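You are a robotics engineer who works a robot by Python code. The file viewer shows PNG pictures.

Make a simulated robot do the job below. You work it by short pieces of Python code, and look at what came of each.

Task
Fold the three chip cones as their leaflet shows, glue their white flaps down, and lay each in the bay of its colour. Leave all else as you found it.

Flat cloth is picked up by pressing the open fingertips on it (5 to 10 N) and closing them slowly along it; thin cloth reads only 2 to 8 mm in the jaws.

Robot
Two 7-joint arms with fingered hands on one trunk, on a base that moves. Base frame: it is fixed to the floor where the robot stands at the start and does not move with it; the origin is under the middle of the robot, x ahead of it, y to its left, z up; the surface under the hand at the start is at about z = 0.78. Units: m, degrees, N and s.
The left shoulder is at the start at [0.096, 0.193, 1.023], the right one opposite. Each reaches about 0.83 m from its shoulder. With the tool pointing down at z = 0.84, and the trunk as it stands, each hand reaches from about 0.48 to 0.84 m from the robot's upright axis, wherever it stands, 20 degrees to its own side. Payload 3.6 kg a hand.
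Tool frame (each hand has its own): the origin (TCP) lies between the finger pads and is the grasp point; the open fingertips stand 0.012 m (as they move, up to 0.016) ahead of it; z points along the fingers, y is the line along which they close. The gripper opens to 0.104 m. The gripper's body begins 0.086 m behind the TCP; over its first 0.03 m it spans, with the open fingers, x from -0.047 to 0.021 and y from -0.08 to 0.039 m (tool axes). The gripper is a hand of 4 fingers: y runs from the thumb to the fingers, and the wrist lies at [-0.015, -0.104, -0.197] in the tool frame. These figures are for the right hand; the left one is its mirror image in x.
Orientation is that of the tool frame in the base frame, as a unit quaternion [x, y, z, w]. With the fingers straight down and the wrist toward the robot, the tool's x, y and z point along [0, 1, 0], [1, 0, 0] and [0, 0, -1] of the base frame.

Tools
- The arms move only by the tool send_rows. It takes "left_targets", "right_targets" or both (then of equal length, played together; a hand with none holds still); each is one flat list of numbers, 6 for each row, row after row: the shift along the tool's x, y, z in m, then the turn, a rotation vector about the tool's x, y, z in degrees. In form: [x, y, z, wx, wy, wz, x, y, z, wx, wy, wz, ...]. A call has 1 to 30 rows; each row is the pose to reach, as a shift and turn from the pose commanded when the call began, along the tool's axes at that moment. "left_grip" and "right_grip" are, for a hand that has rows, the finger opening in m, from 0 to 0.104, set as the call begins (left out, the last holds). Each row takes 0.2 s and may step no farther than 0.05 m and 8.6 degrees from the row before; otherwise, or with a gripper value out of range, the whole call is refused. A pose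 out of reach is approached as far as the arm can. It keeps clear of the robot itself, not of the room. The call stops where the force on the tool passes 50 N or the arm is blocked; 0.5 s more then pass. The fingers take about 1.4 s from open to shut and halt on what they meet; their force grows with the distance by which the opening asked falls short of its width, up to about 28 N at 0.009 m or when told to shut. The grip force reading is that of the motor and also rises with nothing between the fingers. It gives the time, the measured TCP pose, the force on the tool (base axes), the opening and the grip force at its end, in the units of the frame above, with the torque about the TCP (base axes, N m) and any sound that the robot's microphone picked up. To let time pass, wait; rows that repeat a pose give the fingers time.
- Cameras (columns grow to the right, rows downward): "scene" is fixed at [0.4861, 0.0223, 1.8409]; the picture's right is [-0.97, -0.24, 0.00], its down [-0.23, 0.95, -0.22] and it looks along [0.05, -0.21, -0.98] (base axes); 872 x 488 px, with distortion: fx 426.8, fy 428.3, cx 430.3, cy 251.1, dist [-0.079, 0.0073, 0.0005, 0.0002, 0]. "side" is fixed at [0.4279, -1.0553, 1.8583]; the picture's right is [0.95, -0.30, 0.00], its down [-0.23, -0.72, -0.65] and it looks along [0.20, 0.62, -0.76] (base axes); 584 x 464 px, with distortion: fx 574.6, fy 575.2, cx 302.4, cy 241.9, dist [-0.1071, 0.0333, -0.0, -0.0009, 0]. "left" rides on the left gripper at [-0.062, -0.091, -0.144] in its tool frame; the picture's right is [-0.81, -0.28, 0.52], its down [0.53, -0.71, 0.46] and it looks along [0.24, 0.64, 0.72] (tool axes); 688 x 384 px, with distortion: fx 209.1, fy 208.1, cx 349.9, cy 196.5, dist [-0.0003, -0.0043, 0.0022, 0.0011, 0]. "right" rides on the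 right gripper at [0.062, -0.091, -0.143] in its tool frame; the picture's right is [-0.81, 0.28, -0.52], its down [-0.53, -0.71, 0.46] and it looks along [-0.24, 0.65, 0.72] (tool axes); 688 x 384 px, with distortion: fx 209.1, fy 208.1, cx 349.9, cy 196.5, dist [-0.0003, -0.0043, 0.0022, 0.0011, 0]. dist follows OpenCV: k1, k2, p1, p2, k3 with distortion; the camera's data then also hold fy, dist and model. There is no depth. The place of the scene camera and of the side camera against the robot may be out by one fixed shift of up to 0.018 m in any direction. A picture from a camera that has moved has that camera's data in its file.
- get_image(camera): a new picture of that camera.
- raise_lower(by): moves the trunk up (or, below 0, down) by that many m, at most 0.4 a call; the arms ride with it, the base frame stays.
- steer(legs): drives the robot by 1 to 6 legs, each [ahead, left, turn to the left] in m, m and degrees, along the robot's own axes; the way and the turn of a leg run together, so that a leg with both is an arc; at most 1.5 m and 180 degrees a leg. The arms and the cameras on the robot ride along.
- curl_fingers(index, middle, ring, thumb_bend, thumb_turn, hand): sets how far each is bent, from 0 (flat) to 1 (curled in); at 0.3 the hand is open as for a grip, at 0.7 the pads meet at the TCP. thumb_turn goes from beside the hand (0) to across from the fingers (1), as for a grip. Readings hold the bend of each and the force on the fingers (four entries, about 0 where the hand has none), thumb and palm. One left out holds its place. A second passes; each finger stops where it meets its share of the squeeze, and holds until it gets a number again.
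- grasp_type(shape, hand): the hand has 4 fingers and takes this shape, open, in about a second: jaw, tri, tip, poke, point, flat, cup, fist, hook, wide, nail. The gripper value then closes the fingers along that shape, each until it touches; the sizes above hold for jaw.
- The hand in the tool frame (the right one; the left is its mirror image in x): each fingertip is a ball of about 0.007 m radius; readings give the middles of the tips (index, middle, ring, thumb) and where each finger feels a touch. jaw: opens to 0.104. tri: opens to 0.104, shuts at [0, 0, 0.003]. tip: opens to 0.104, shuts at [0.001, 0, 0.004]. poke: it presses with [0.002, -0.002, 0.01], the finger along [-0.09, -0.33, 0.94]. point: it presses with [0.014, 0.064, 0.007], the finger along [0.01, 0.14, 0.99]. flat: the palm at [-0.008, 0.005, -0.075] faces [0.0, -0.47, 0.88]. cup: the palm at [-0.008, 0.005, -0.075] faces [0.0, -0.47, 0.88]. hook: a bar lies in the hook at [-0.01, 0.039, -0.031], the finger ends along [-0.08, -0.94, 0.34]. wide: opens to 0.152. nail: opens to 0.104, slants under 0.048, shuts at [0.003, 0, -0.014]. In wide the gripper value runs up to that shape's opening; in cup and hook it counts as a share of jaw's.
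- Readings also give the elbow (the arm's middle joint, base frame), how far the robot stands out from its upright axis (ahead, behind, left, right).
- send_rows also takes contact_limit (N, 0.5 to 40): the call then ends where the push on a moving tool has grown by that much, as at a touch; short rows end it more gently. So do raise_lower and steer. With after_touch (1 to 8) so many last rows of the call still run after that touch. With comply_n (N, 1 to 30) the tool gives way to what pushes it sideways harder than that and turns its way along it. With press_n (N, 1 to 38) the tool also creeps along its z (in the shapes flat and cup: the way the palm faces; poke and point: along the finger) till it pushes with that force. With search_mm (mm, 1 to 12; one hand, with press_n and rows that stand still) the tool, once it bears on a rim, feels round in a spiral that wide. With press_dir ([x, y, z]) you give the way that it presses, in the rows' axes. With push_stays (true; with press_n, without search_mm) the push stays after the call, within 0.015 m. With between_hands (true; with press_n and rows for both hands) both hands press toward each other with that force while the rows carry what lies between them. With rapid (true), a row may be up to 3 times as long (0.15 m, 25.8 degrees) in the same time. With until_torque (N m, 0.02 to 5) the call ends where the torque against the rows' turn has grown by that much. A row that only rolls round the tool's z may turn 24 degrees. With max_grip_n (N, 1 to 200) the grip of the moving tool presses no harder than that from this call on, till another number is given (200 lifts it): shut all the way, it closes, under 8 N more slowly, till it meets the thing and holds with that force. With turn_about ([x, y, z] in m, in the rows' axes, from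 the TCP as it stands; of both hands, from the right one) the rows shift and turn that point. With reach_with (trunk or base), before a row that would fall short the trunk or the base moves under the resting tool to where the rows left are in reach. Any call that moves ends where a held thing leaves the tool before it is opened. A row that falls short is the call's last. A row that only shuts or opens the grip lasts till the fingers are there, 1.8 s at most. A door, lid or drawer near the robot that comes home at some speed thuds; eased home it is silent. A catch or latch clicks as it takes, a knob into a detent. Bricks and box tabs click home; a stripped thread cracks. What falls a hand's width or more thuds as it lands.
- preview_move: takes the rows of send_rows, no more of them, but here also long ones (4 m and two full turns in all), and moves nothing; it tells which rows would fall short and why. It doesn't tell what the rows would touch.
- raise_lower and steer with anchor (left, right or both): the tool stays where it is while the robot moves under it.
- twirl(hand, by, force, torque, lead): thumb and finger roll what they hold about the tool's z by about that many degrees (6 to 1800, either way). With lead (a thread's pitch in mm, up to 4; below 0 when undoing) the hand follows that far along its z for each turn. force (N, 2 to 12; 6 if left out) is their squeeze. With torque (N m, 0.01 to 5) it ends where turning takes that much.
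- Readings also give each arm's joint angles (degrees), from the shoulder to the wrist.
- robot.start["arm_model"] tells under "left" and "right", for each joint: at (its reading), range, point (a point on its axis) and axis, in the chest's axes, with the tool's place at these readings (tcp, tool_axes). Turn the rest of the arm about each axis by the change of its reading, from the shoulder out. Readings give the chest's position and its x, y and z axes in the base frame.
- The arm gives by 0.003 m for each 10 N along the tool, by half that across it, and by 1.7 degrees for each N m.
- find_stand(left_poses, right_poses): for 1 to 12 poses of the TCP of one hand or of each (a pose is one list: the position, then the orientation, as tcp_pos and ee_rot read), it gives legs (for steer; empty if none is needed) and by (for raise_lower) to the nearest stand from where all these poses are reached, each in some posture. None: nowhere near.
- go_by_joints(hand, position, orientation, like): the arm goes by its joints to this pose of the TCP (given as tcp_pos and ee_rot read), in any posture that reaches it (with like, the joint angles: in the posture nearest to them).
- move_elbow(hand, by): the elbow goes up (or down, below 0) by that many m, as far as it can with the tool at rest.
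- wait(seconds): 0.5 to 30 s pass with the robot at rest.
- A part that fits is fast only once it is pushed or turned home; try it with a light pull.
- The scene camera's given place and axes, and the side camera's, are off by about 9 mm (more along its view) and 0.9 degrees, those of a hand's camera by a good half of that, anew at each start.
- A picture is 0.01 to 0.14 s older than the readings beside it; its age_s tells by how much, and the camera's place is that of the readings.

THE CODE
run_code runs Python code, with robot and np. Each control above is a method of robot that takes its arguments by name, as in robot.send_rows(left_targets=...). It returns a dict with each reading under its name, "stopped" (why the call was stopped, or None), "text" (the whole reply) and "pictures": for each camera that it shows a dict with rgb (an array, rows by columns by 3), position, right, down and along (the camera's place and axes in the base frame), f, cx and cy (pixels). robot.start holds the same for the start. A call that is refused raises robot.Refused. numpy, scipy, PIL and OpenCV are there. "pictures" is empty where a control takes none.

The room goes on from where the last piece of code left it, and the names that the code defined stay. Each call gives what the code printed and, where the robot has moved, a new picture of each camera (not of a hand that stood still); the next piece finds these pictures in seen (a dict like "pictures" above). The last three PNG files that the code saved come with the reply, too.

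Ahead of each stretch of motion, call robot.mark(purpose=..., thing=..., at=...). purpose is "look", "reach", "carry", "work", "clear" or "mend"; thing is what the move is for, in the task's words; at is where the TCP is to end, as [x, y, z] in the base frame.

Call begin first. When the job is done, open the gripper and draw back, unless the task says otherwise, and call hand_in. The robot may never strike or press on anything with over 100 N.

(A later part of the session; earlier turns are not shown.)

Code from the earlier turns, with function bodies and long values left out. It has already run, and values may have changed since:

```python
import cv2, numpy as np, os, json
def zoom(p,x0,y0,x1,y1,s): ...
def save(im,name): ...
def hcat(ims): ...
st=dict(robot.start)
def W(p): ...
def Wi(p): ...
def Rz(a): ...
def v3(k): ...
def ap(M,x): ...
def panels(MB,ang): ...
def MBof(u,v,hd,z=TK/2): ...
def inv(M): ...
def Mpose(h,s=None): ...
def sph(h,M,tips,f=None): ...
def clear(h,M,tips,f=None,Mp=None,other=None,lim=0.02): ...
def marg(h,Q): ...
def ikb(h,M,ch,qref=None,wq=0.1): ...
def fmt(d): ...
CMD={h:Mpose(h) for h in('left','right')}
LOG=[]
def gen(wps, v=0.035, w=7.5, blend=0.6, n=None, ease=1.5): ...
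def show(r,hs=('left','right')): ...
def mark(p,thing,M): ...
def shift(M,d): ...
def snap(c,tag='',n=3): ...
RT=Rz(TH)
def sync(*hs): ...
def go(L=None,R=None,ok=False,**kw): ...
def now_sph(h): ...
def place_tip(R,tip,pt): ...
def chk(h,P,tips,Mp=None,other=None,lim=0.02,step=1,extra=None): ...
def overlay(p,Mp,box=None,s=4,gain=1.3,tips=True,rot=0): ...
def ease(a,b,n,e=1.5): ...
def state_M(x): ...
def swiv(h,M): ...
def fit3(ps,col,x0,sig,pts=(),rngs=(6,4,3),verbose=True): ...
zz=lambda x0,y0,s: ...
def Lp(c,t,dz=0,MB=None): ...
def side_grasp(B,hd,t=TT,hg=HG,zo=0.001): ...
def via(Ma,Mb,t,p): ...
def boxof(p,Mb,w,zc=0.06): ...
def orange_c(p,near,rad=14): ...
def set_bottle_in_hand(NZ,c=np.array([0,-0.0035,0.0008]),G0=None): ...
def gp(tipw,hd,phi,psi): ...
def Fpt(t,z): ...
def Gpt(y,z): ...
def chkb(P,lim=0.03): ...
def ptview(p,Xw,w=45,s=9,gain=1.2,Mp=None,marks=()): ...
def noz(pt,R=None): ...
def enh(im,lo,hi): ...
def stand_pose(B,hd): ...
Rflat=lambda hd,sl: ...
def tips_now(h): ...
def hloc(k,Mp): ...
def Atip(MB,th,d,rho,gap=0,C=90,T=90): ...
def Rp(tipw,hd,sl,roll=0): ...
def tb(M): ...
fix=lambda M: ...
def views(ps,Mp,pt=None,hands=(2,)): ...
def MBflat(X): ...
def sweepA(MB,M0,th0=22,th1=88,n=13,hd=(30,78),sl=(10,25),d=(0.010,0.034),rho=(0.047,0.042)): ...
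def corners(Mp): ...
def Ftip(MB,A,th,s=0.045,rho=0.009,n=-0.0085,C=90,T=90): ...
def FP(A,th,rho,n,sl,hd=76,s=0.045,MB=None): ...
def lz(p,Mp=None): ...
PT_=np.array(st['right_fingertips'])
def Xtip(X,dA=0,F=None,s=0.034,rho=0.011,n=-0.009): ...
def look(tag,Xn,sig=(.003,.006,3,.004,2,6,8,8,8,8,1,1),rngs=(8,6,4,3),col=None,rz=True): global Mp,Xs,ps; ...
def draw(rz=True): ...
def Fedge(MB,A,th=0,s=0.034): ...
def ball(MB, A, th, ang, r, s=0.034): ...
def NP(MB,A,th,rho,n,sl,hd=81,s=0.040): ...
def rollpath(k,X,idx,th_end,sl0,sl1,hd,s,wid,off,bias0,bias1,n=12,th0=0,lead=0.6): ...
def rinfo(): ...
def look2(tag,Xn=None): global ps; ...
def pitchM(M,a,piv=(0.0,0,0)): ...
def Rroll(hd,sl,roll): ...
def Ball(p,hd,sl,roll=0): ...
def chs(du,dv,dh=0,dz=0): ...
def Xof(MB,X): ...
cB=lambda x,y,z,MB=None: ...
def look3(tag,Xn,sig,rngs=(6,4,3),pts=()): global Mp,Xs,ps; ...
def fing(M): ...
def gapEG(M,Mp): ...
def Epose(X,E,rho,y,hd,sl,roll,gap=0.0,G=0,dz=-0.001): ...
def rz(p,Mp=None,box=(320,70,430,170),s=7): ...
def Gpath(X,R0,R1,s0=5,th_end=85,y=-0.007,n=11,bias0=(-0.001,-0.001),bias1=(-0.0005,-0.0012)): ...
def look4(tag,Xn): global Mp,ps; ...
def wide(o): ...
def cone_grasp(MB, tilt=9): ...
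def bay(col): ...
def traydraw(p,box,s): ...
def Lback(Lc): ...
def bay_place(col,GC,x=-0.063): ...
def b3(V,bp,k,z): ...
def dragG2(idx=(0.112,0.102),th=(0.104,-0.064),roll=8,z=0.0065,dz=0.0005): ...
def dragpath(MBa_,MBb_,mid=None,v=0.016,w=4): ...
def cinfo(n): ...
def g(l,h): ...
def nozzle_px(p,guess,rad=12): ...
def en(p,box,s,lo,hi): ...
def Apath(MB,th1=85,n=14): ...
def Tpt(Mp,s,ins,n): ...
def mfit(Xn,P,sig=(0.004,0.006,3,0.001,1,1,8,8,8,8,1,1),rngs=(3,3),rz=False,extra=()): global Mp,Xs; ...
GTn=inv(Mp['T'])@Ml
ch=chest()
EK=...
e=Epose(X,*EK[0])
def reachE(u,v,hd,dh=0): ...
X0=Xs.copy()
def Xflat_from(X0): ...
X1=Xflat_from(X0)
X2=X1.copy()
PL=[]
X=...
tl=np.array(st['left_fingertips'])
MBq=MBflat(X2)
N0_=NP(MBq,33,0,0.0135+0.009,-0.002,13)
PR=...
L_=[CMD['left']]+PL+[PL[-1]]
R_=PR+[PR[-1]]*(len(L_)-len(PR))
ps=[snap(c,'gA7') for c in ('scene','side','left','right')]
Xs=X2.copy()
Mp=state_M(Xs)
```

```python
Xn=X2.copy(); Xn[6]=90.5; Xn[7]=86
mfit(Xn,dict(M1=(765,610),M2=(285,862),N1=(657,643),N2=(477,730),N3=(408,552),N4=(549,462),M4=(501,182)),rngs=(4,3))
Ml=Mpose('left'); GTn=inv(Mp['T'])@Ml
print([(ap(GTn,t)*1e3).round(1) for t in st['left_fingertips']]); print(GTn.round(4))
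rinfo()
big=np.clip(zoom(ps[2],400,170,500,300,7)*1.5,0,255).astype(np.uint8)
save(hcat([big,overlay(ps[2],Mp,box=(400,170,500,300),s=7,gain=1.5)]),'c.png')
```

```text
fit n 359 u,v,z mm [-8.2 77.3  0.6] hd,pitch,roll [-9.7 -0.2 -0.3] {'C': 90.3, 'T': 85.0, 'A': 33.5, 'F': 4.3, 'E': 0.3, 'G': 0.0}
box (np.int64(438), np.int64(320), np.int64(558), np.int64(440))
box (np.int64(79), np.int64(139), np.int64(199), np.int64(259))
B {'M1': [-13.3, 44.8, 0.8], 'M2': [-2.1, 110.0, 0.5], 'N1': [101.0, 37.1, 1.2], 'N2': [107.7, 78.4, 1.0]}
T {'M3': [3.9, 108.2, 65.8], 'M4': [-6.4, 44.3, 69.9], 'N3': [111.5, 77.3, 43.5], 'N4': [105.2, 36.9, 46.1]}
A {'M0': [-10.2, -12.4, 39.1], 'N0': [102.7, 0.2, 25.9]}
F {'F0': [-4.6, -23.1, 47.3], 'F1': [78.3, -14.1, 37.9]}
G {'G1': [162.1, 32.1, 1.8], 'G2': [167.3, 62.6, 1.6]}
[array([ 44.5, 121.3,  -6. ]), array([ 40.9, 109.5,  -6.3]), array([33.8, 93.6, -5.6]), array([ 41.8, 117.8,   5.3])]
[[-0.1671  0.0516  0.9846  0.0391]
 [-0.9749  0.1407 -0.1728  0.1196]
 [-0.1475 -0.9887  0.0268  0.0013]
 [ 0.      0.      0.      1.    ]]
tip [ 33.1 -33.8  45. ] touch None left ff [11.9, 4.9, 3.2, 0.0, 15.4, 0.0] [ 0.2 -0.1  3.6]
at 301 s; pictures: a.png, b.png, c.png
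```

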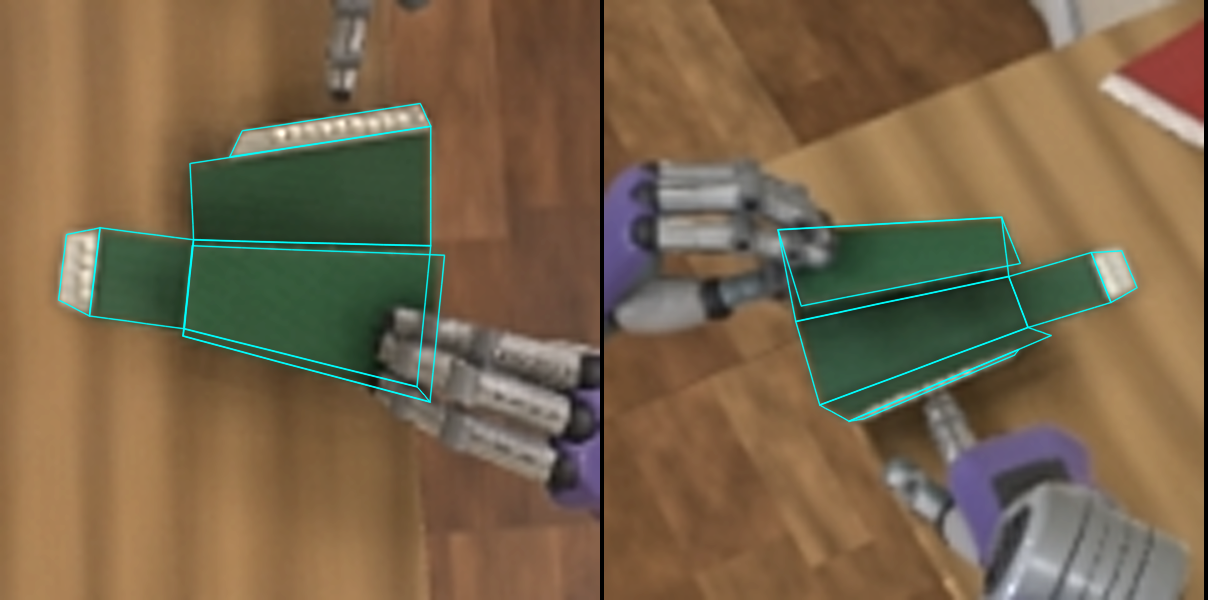

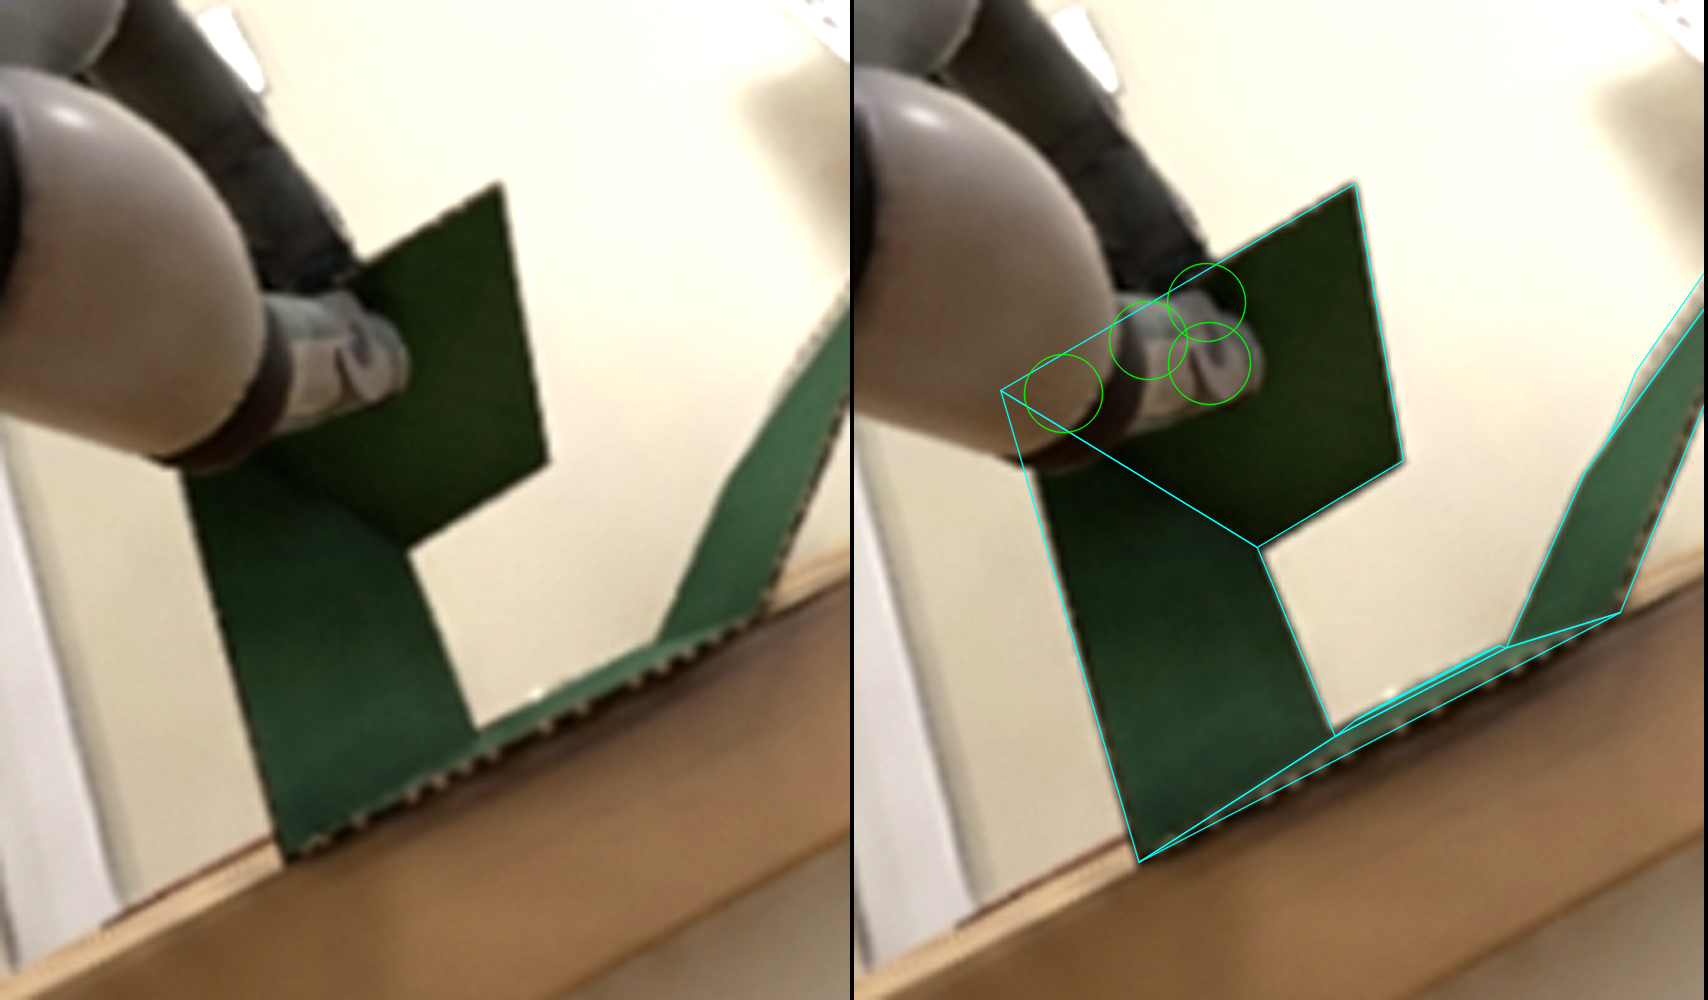

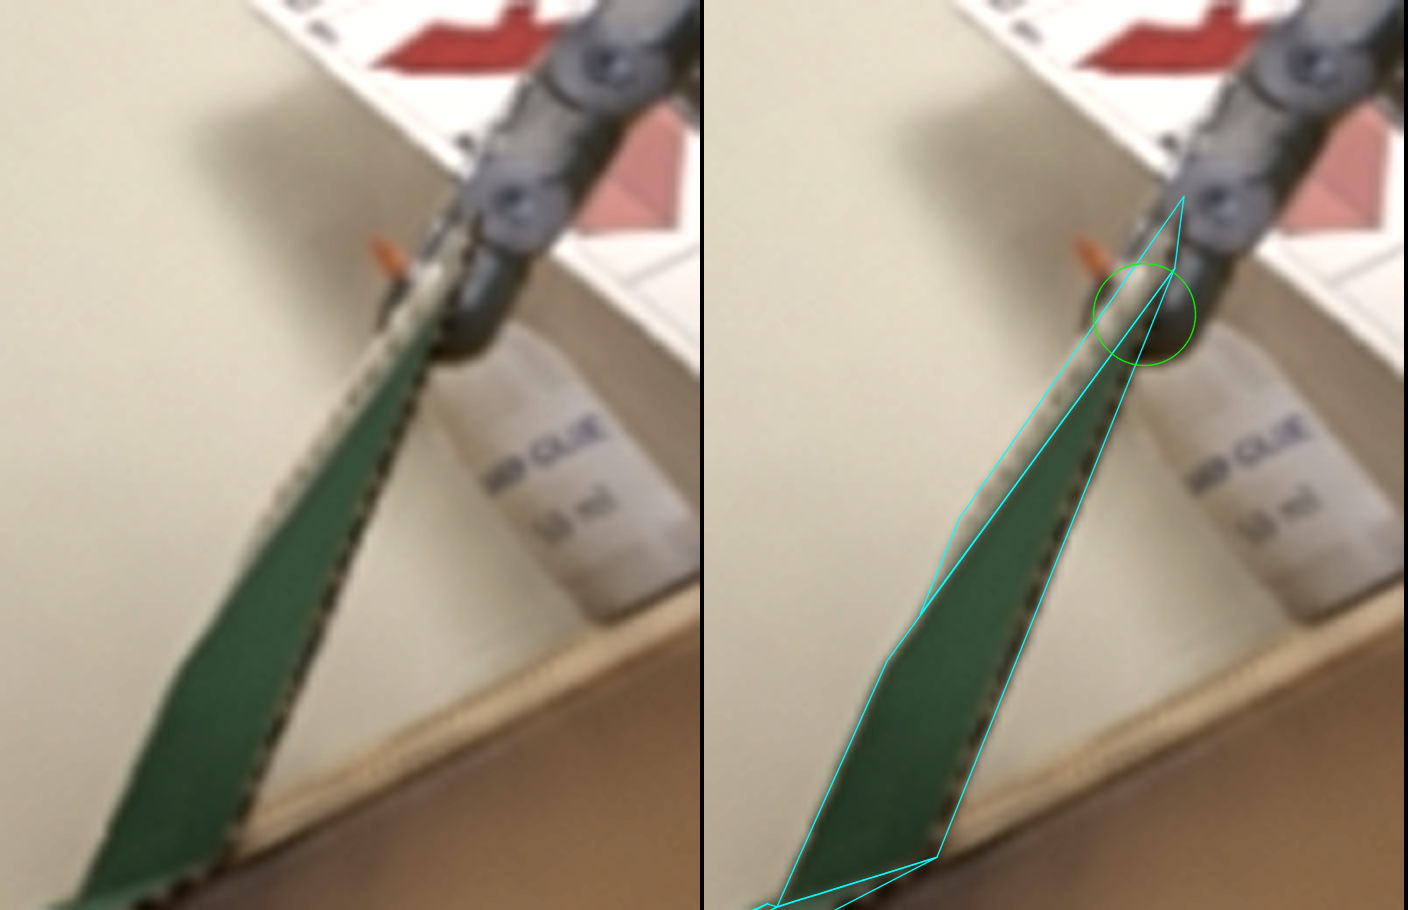

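```python
XS0=Xs.copy(); XS0[9]=0
MB=state_M(np.r_[Xs[:3],0.0008,0,0,Xs[6:]])['B']
Xt=Xs.copy(); Xt[6]=90.6; Xt[7]=88.8
Lt=state_M(Xt)['T']@GTn@inv(Ml)@CMD['left']
sync('right')
A0=33.3
PS=[NP(MB,A0,0,0.0128+0.005,-0.0024,13),NP(MB,A0,0,0.0128+0.001,-0.0024,13)]
for t in ease(0,1,14):
    PS.append(NP(MB,A0+(89.5-A0)*t,0,0.0128-0.0006*t,-0.0024+0.0016*t,13-3*t))
oL=sph('left',Lt,tl)
chk('right',PS,PT_,other=oL,lim=0.03)
print([(Wi(ap(m,PT_[0]))*1e3).round(1).tolist() for m in PS[::3]],tb(Lt))
L_=gen([CMD['left'],Lt],n=2); L_+= [Lt]*(len(PS)-2)
mark('work','green chip cone',PS[-1])
r=go(L=L_,R=PS,ok=True)
ps=[snap(c,'gA8') for c in ('scene','side','left','right')]
Xs=Xt.copy(); Xs[8]=89; Xs[9]=0; Mp=state_M(Xs); draw(rz=False); rinfo()
```

```text
right 16 rows margin 53 maxstep 1 (array([ 98.,  37., -60.,  84.,  98., -57., -43.]), array([103.,  30., -64.,  81.,  98., -52., -37.]))
    table:22(mid4@1) other:27(idx7/ring7@15)
[[31.0, -32.2, 40.8], [30.5, -23.7, 44.4], [31.3, -11.6, 56.4], [32.3, 2.9, 65.3], [33.3, 19.1, 70.5], [34.2, 32.3, 71.8]] [10.7 77.6 60.5]
t 304.3 stopped: None
 left: uvz [11.5 74.9 60.7] err [ 0.8 -2.7  0.2] 0.2deg F [-0.7  0.2  2.1] open 0.0 grip 18.1 ff [12.8, 4.9, 2.6, 0.0, 15.8, 0.0] q [76, 59, -69, 102, -109, -42, 162] el [-409.  326.  105.]
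 right: uvz [ 32.9 -52.8  19.4] err [-0.5 -0.6  0.8] 0.5deg F [-0.7 -0.5  0.3] open 0.039 grip 0.0 ff [0.0, 0.0, 0.1, 0.1, 0.0, 0.0] q [101, 29, -61, 82, 96, -54, -37] el [-177. -418.  133.]
  left_touch: [[-0.0023, 0.0026, 0.0043], [0.0086, 0.0023, 0.0029], [0.0261, -0.0013, 0.0004], [0.0008, 0.0, 0.002]] | left joints allow a turn about the tool's z of: [110.0, -200.0] | right joints allow a turn about the tool's z of: [200.0, -70.0]
box (np.int64(438), np.int64(320), np.int64(558), np.int64(440))
box (np.int64(79), np.int64(139), np.int64(199), np.int64(259))
B {'M1': [-13.3, 44.8, 0.8], 'M2': [-2.1, 110.0, 0.5], 'N1': [101.0, 37.1, 1.2], 'N2': [107.7, 78.4, 1.0]}
T {'M3': [3.9, 108.0, 65.8], 'M4': [-7.3, 44.0, 65.4], 'N3': [111.5, 77.1, 43.5], 'N4': [104.6, 36.7, 43.3]}
A {'M0': [-6.6, 43.5, 69.3], 'N0': [105.0, 36.3, 45.4]}
F {'F0': [-0.2, 43.0, 82.6], 'F1': [81.7, 37.7, 65.3]}
G {'G1': [162.1, 32.1, 1.8], 'G2': [167.3, 62.6, 1.6]}
tip [34.1 31.4 75.2] touch None left ff [12.8, 4.9, 2.6, 0.0, 15.8, 0.0] [-0.7  0.2  2.1]
at 304 s; pictures: scene, right, left, side, a.png, b.png
```

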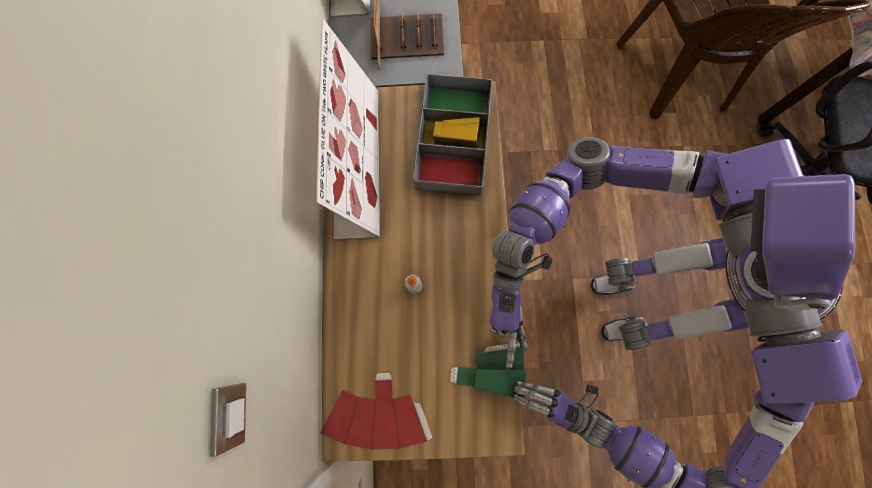

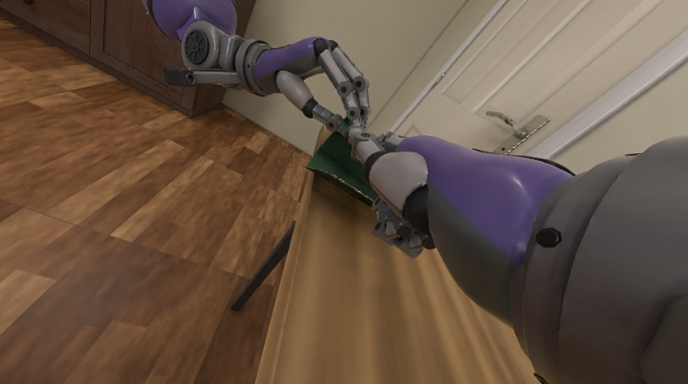

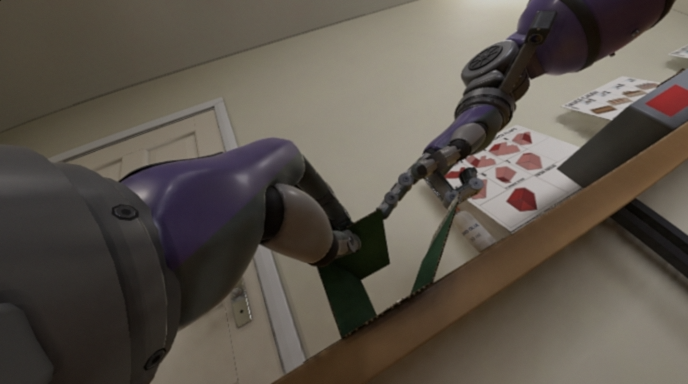

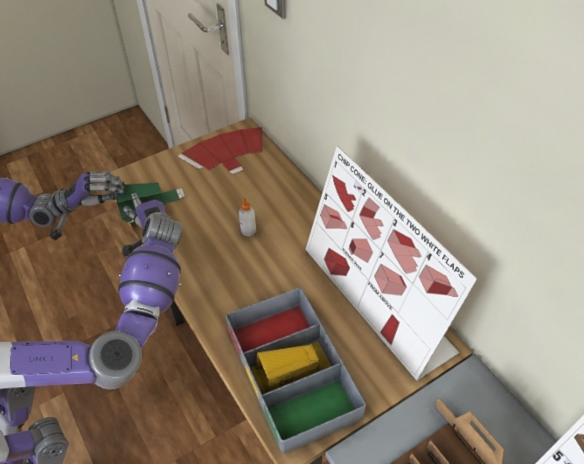

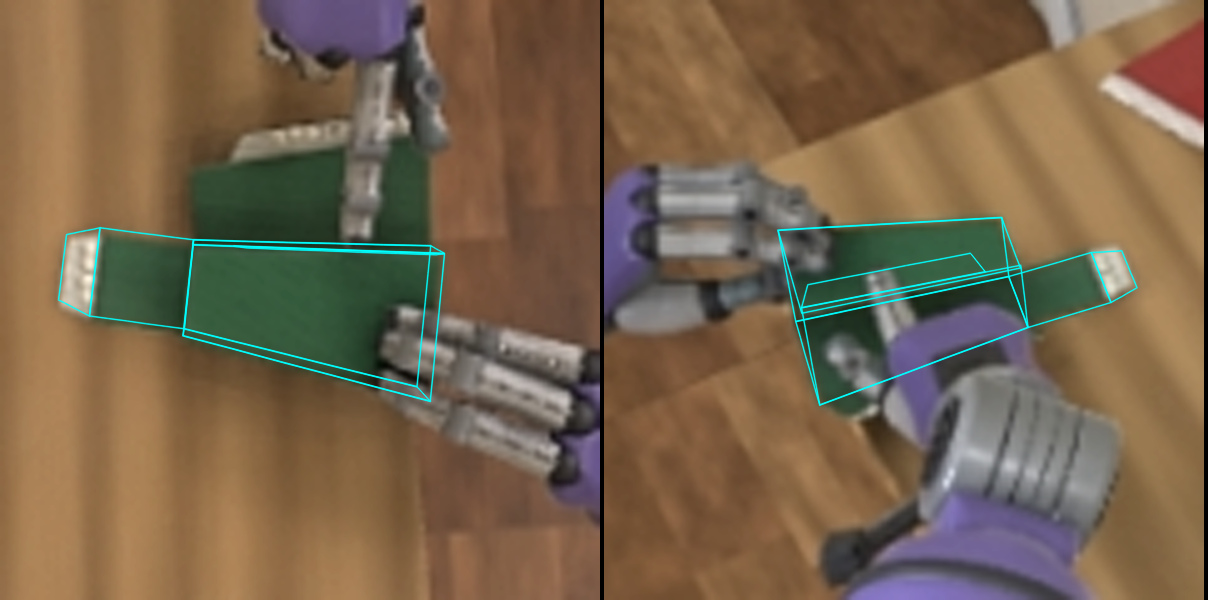

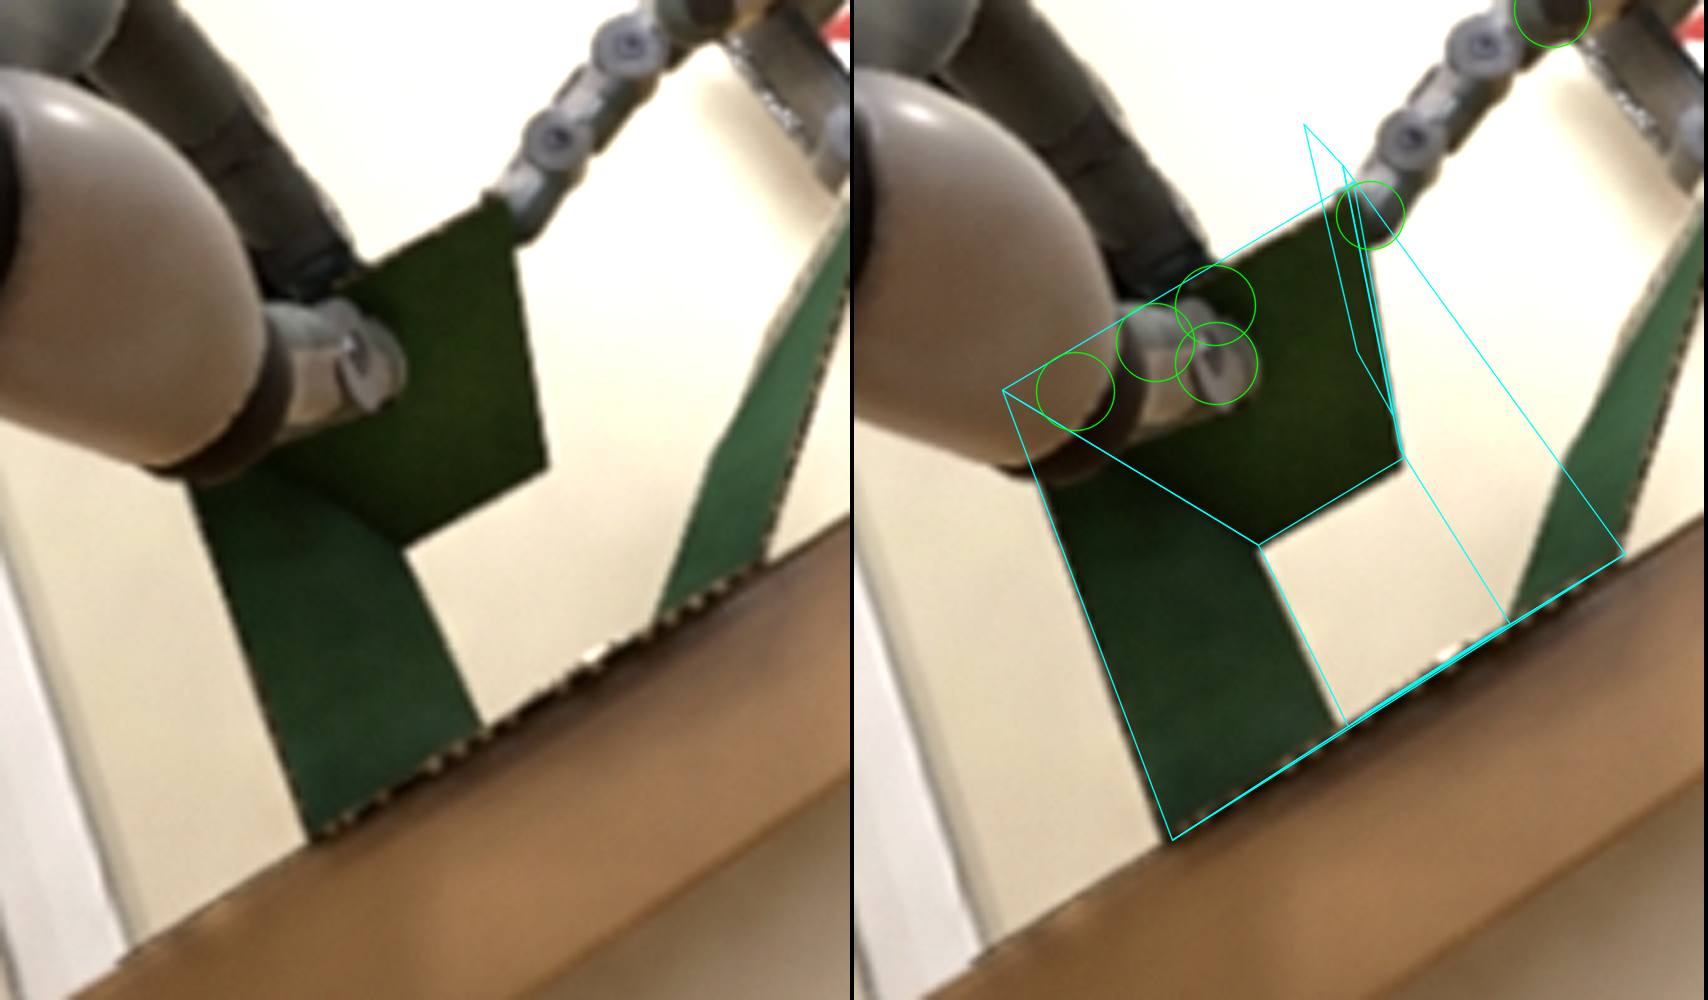

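```python
Mr=Mpose('right'); print(np.array(st['right_fingertips']).round(4),PT_[0])
print('cmd',(Wi(ap(CMD['right'],PT_[0]))*1e3).round(1),'meas nominal',(Wi(ap(Mr,PT_[0]))*1e3).round(1),'meas tip',(Wi(ap(Mr,st['right_fingertips'][0]))*1e3).round(1))
for l in LOG[-9:]+LOG[60:69]: print(np.array(l['right_fingertips'][0]).round(4),l['right_bend'][0])
Xn=Xs.copy(); Xn[8]=37; Xn[7]=89.5
mfit(Xn,dict(M1=(767,562),M2=(313,843),N1=(655,618),N2=(483,724),N3=(404,550),N4=(549,465),M4=(505,194)),rngs=(5,4,3))
big=np.clip(zoom(ps[2],400,170,500,300,7)*1.5,0,255).astype(np.uint8)
save(hcat([big,overlay(ps[2],Mp,box=(400,170,500,300),s=7,gain=1.5)]),'c.png')
```

```text
[[ 0.0115  0.0968 -0.0266]
 [-0.0104 -0.007  -0.0568]
 [-0.0251 -0.01   -0.0624]
 [ 0.0397  0.056  -0.0463]] [ 0.0124  0.096  -0.0248]
cmd [34.2 32.3 71.8] meas nominal [33.2 31.4 73.2] meas tip [34.1 31.4 75.2]
[ 0.0112  0.0968 -0.0253] 0.0
[ 0.0124  0.097  -0.0241] 0.0
[ 0.0124  0.097  -0.0241] 0.0
[ 0.0124  0.097  -0.0241] 0.0
[ 0.0122  0.0969 -0.0262] 0.0
[ 0.0119  0.0976 -0.0263] 0.0
[ 0.0119  0.0976 -0.0263] 0.0
[ 0.0115  0.0968 -0.0266] 0.0
[ 0.0115  0.0968 -0.0266] 0.0
[ 0.0122  0.0962 -0.0241] 0.0
[ 0.0108  0.0948 -0.023 ] 0.01
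[ 0.0122  0.0958 -0.0243] 0.0
[ 0.0122  0.0958 -0.0243] 0.0
[ 0.0122  0.0958 -0.0243] 0.0
[ 0.0122  0.0958 -0.0243] 0.0
[ 0.0113  0.097  -0.0252] 0.0
[ 0.0113  0.097  -0.0252] 0.0
[ 0.0121  0.0963 -0.0252] 0.0
fit n 268 u,v,z mm [-8.7 78.1  0.3] hd,pitch,roll [-9.4 -0.5 -0. ] {'C': 90.5, 'T': 91.2, 'A': 34.5, 'F': 4.1, 'E': 0.2, 'G': 0.0}
box (np.int64(439), np.int64(320), np.int64(559), np.int64(440))
box (np.int64(79), np.int64(138), np.int64(199), np.int64(258))
B {'M1': [-13.7, 45.6, 0.3], 'M2': [-2.8, 110.9, 0.3], 'N1': [100.6, 38.4, 1.4], 'N2': [107.2, 79.8, 1.4]}
T {'M3': [2.8, 108.7, 65.7], 'M4': [-8.5, 44.8, 62.5], 'N3': [110.7, 78.4, 44.0], 'N4': [103.7, 38.1, 41.9]}
A {'M0': [-10.6, -11.1, 39.2], 'N0': [102.4, 1.9, 26.5]}
F {'F0': [-4.9, -21.8, 47.6], 'F1': [78.0, -12.5, 38.4]}
G {'G1': [161.8, 33.8, 2.2], 'G2': [166.8, 64.3, 2.2]}
at 304 s; pictures: a.png, b.png, c.png
```

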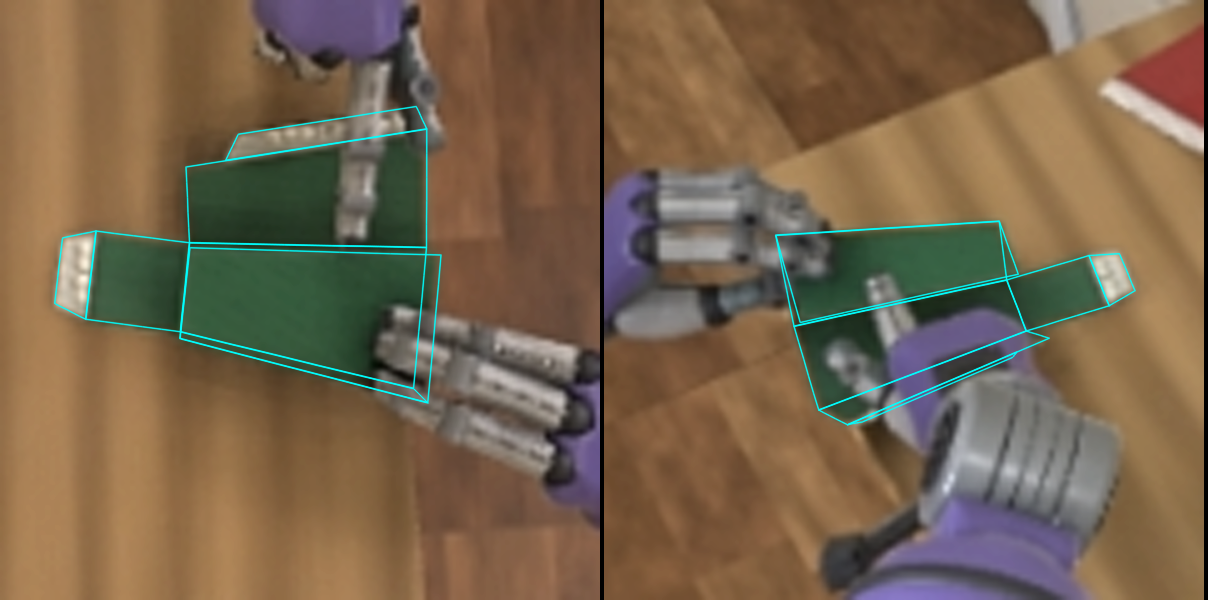

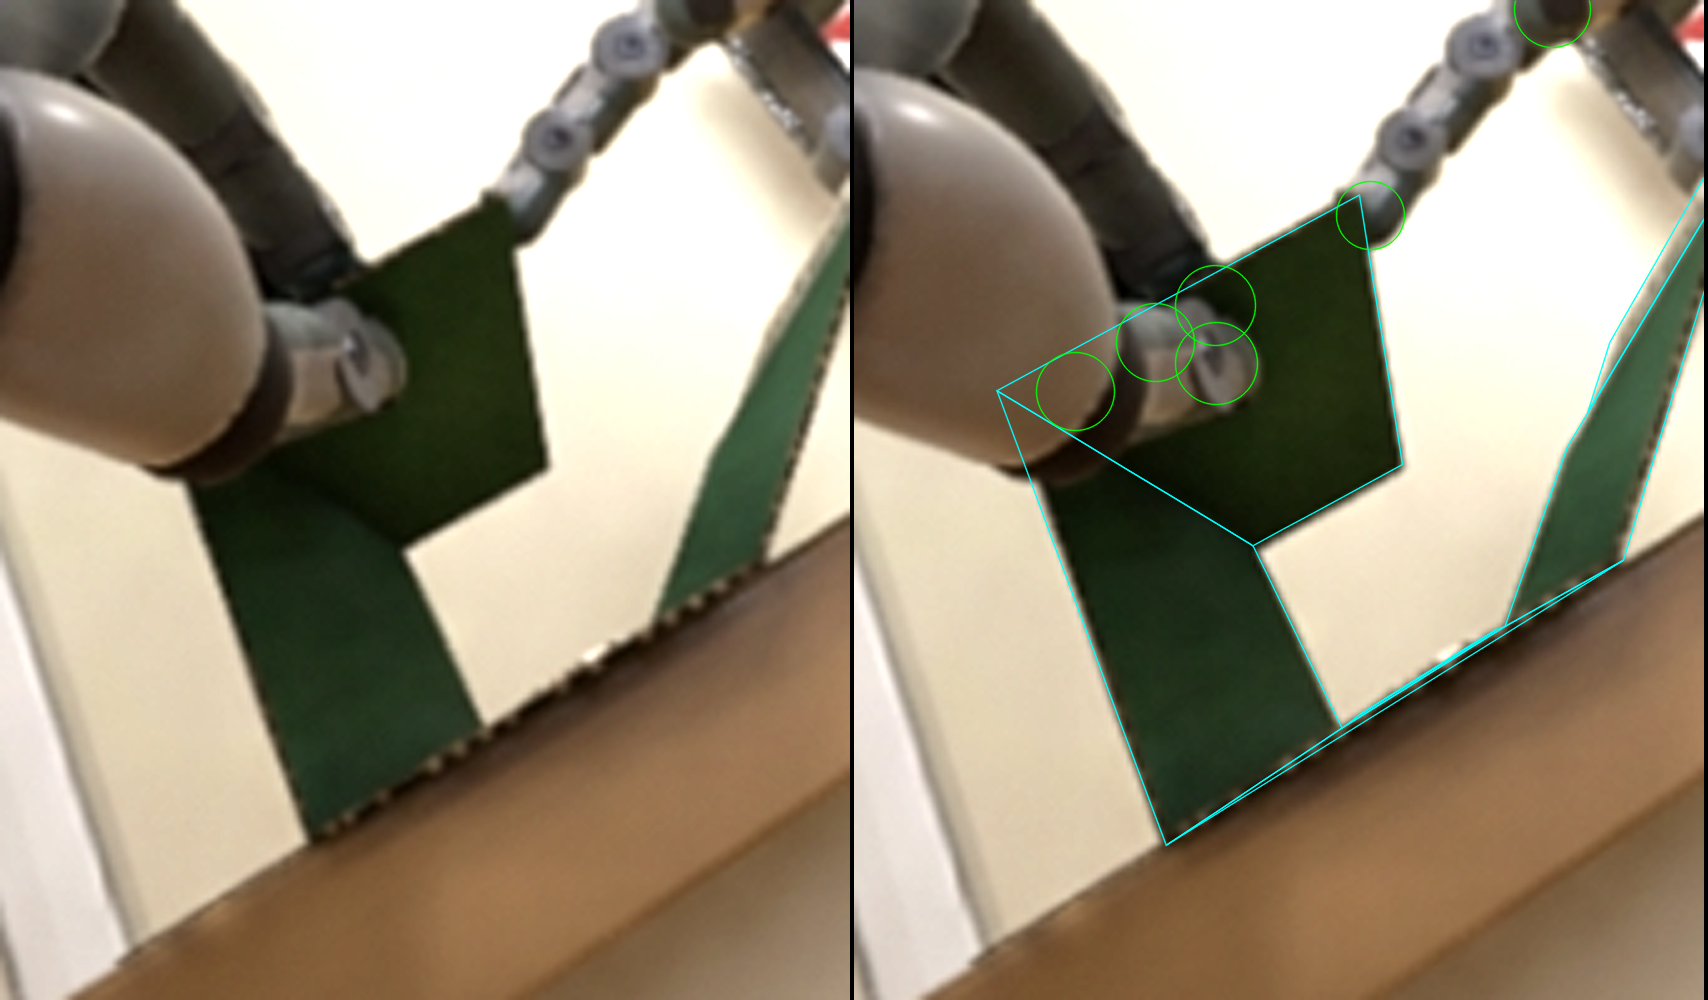

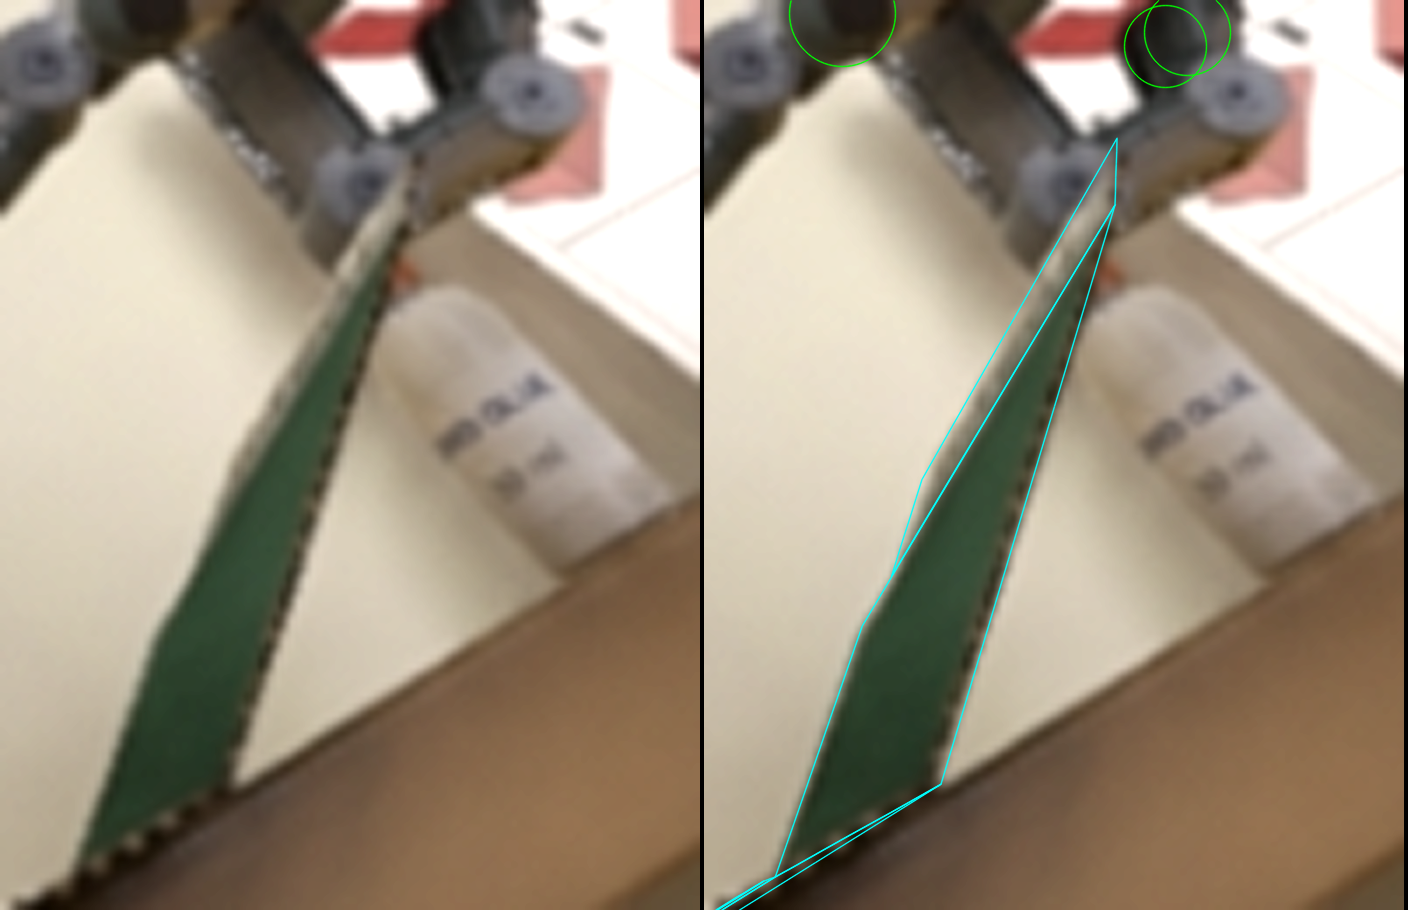

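```python
XS1=Xs.copy(); XS1[9]=0; XS1[3:6]=[0.0008,0,0]
MB=state_M(XS1)['B']; A0=34.3
TIP=np.array([0.012,0.0965,-0.0253]); ZB=RT@np.array([0,0,-0.001])
def FB(MB,A,dl,sl,gap=0.0,s=0.04,hd=81,r=0.0073):
    n=-(0.0007+(np.sqrt(r*r-dl*dl) if dl>0 else r))
    Mq=panels(MB,dict(A=A,F=0)); f=hloc('F',Mq)
    p=f(s,0.0145+dl,n)
    p=p-gap*(RT@Rz(hd)@np.array([1.,0,0]))
    return place_tip(Rflat(hd,sl),TIP,p+ZB)
M=FB(MB,A0,0.0027,13); print((Wi(ap(M,TIP))*1e3).round(1),(Wi(hloc('F',panels(MB,dict(A=A0,F=0)))(0.04,0.0145,0))*1e3).round(1))
print(fmt(clear('right',M,PT_,Mp=panels(MB,dict(C=90,T=90,A=A0)))))
Rc=CMD['right']
P0=FB(MB,A0,0.0027,13,gap=0.010)
PBk=gen([Rc,Rp(W([0.032,-0.018,0.068]),81,11),shift(P0,RT@np.array([0,-0.003,0.010])),P0,FB(MB,A0,0.0027,13,gap=0.002)],v=0.016)
PS1=[FB(MB,A0+(55-A0)*t,0.0027,13-1*t) for t in ease(0,1,6)]
P=PBk+PS1
print(len(P),[(Wi(ap(m,TIP))*1e3).round(0).tolist() for m in P])
chk('right',PBk,PT_,Mp=state_M(XS1),other=now_sph('left'))
```

```text
[ 31.8 -25.   36.9] [ 31.6 -18.6  42.6]
table:19(mid4) A:11(idx7) F:2(idx7)
14 [[34.0, 28.0, 72.0], [34.0, 13.0, 71.0], [33.0, -1.0, 70.0], [33.0, -15.0, 67.0], [32.0, -27.0, 59.0], [31.0, -36.0, 48.0], [31.0, -32.0, 37.0], [31.0, -27.0, 37.0], [32.0, -24.0, 39.0], [32.0, -21.0, 44.0], [32.0, -17.0, 48.0], [32.0, -13.0, 53.0], [33.0, -9.0, 57.0], [33.0, -8.0, 58.0]]
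right 8 rows margin 53 maxstep 2 (array([101.,  30., -61.,  81.,  96., -54., -37.]), array([ 96.,  35., -56.,  84.,  95., -59., -42.]))
    T:14(idx7@0) F:3(idx7@7) table:19(mid4@6) A:13(idx7@7)
at 304 s; pictures: none, as the robot has not moved
```

```python
mark('mend','green chip cone',PS1[-1])
r=go(R=P,ok=True); show(r,('left',))
ps=[snap(c,'gA9') for c in ('scene','side','left','right')]
Xs=XS1.copy(); Xs[8]=55; Mp=state_M(Xs); draw(rz=False); rinfo(); print(st['right_fingertips'][0])
big=np.clip(zoom(ps[2],370,160,470,290,7)*1.5,0,255).astype(np.uint8)
save(hcat([big,overlay(ps[2],Mp,box=(370,160,470,290),s=7,gain=1.5)]),'c.png')
```

```text
t 307.5 stopped: None
 right: uvz [ 30.2 -95.4   8.4] err [-1.1 -1.2  0.9] 0.6deg F [ 0.4 -0.6  0. ] open 0.0391 grip 0.1 ff [0.2, 0.0, 0.1, 0.1, 0.0, 0.0] q [100, 35, -60, 84, 98, -56, -40] el [-190. -447.  130.]
  left_touch: [[-0.0022, 0.003, 0.004], [0.0089, 0.0024, 0.0031], [0.0271, -0.0006, -0.0009], [0.0029, -0.0004, 0.0022]] | right joints allow a turn about the tool's z of: [210.0, -80.0]
t 307.5 stopped: None
 left: uvz [11.3 74.9 60.6] err [ 0.5 -2.7  0.1] 0.2deg F [-0.7 -0.2  3. ] open 0.0 grip 17.8 ff [12.6, 5.1, 2.6, 0.0, 16.0, 0.1] q [76, 59, -69, 102, -109, -42, 162] el [-409.  326.  105.]
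  left_touch: [[-0.0022, 0.003, 0.004], [0.0089, 0.0024, 0.0031], [0.0271, -0.0006, -0.0009], [0.0029, -0.0004, 0.0022]] | right joints allow a turn about the tool's z of: [210.0, -80.0]
box (np.int64(438), np.int64(320), np.int64(558), np.int64(440))
box (np.int64(79), np.int64(138), np.int64(199), np.int64(258))
B {'M1': [-13.7, 45.6, 0.8], 'M2': [-2.8, 110.9, 0.8], 'N1': [100.6, 38.4, 0.8], 'N2': [107.2, 79.8, 0.8]}
T {'M3': [3.4, 108.6, 66.1], 'M4': [-8.0, 44.7, 62.9], 'N3': [111.1, 78.3, 43.3], 'N4': [104.1, 38.0, 41.3]}
A {'M0': [-9.1, 5.9, 56.9], 'N0': [103.3, 12.9, 37.0]}
F {'F0': [-3.2, -2.0, 67.7], 'F1': [79.3, 2.9, 53.3]}
G {'G1': [161.8, 33.8, 1.0], 'G2': [166.8, 64.3, 1.0]}
tip [31.8 -9.3 61.2] touch None left ff [12.6, 5.1, 2.6, 0.0, 16.0, 0.1] [-0.7 -0.2  3. ]
[0.0115, 0.0968, -0.0266]
at 308 s; pictures: scene, right, side, a.png, b.png, c.png
```

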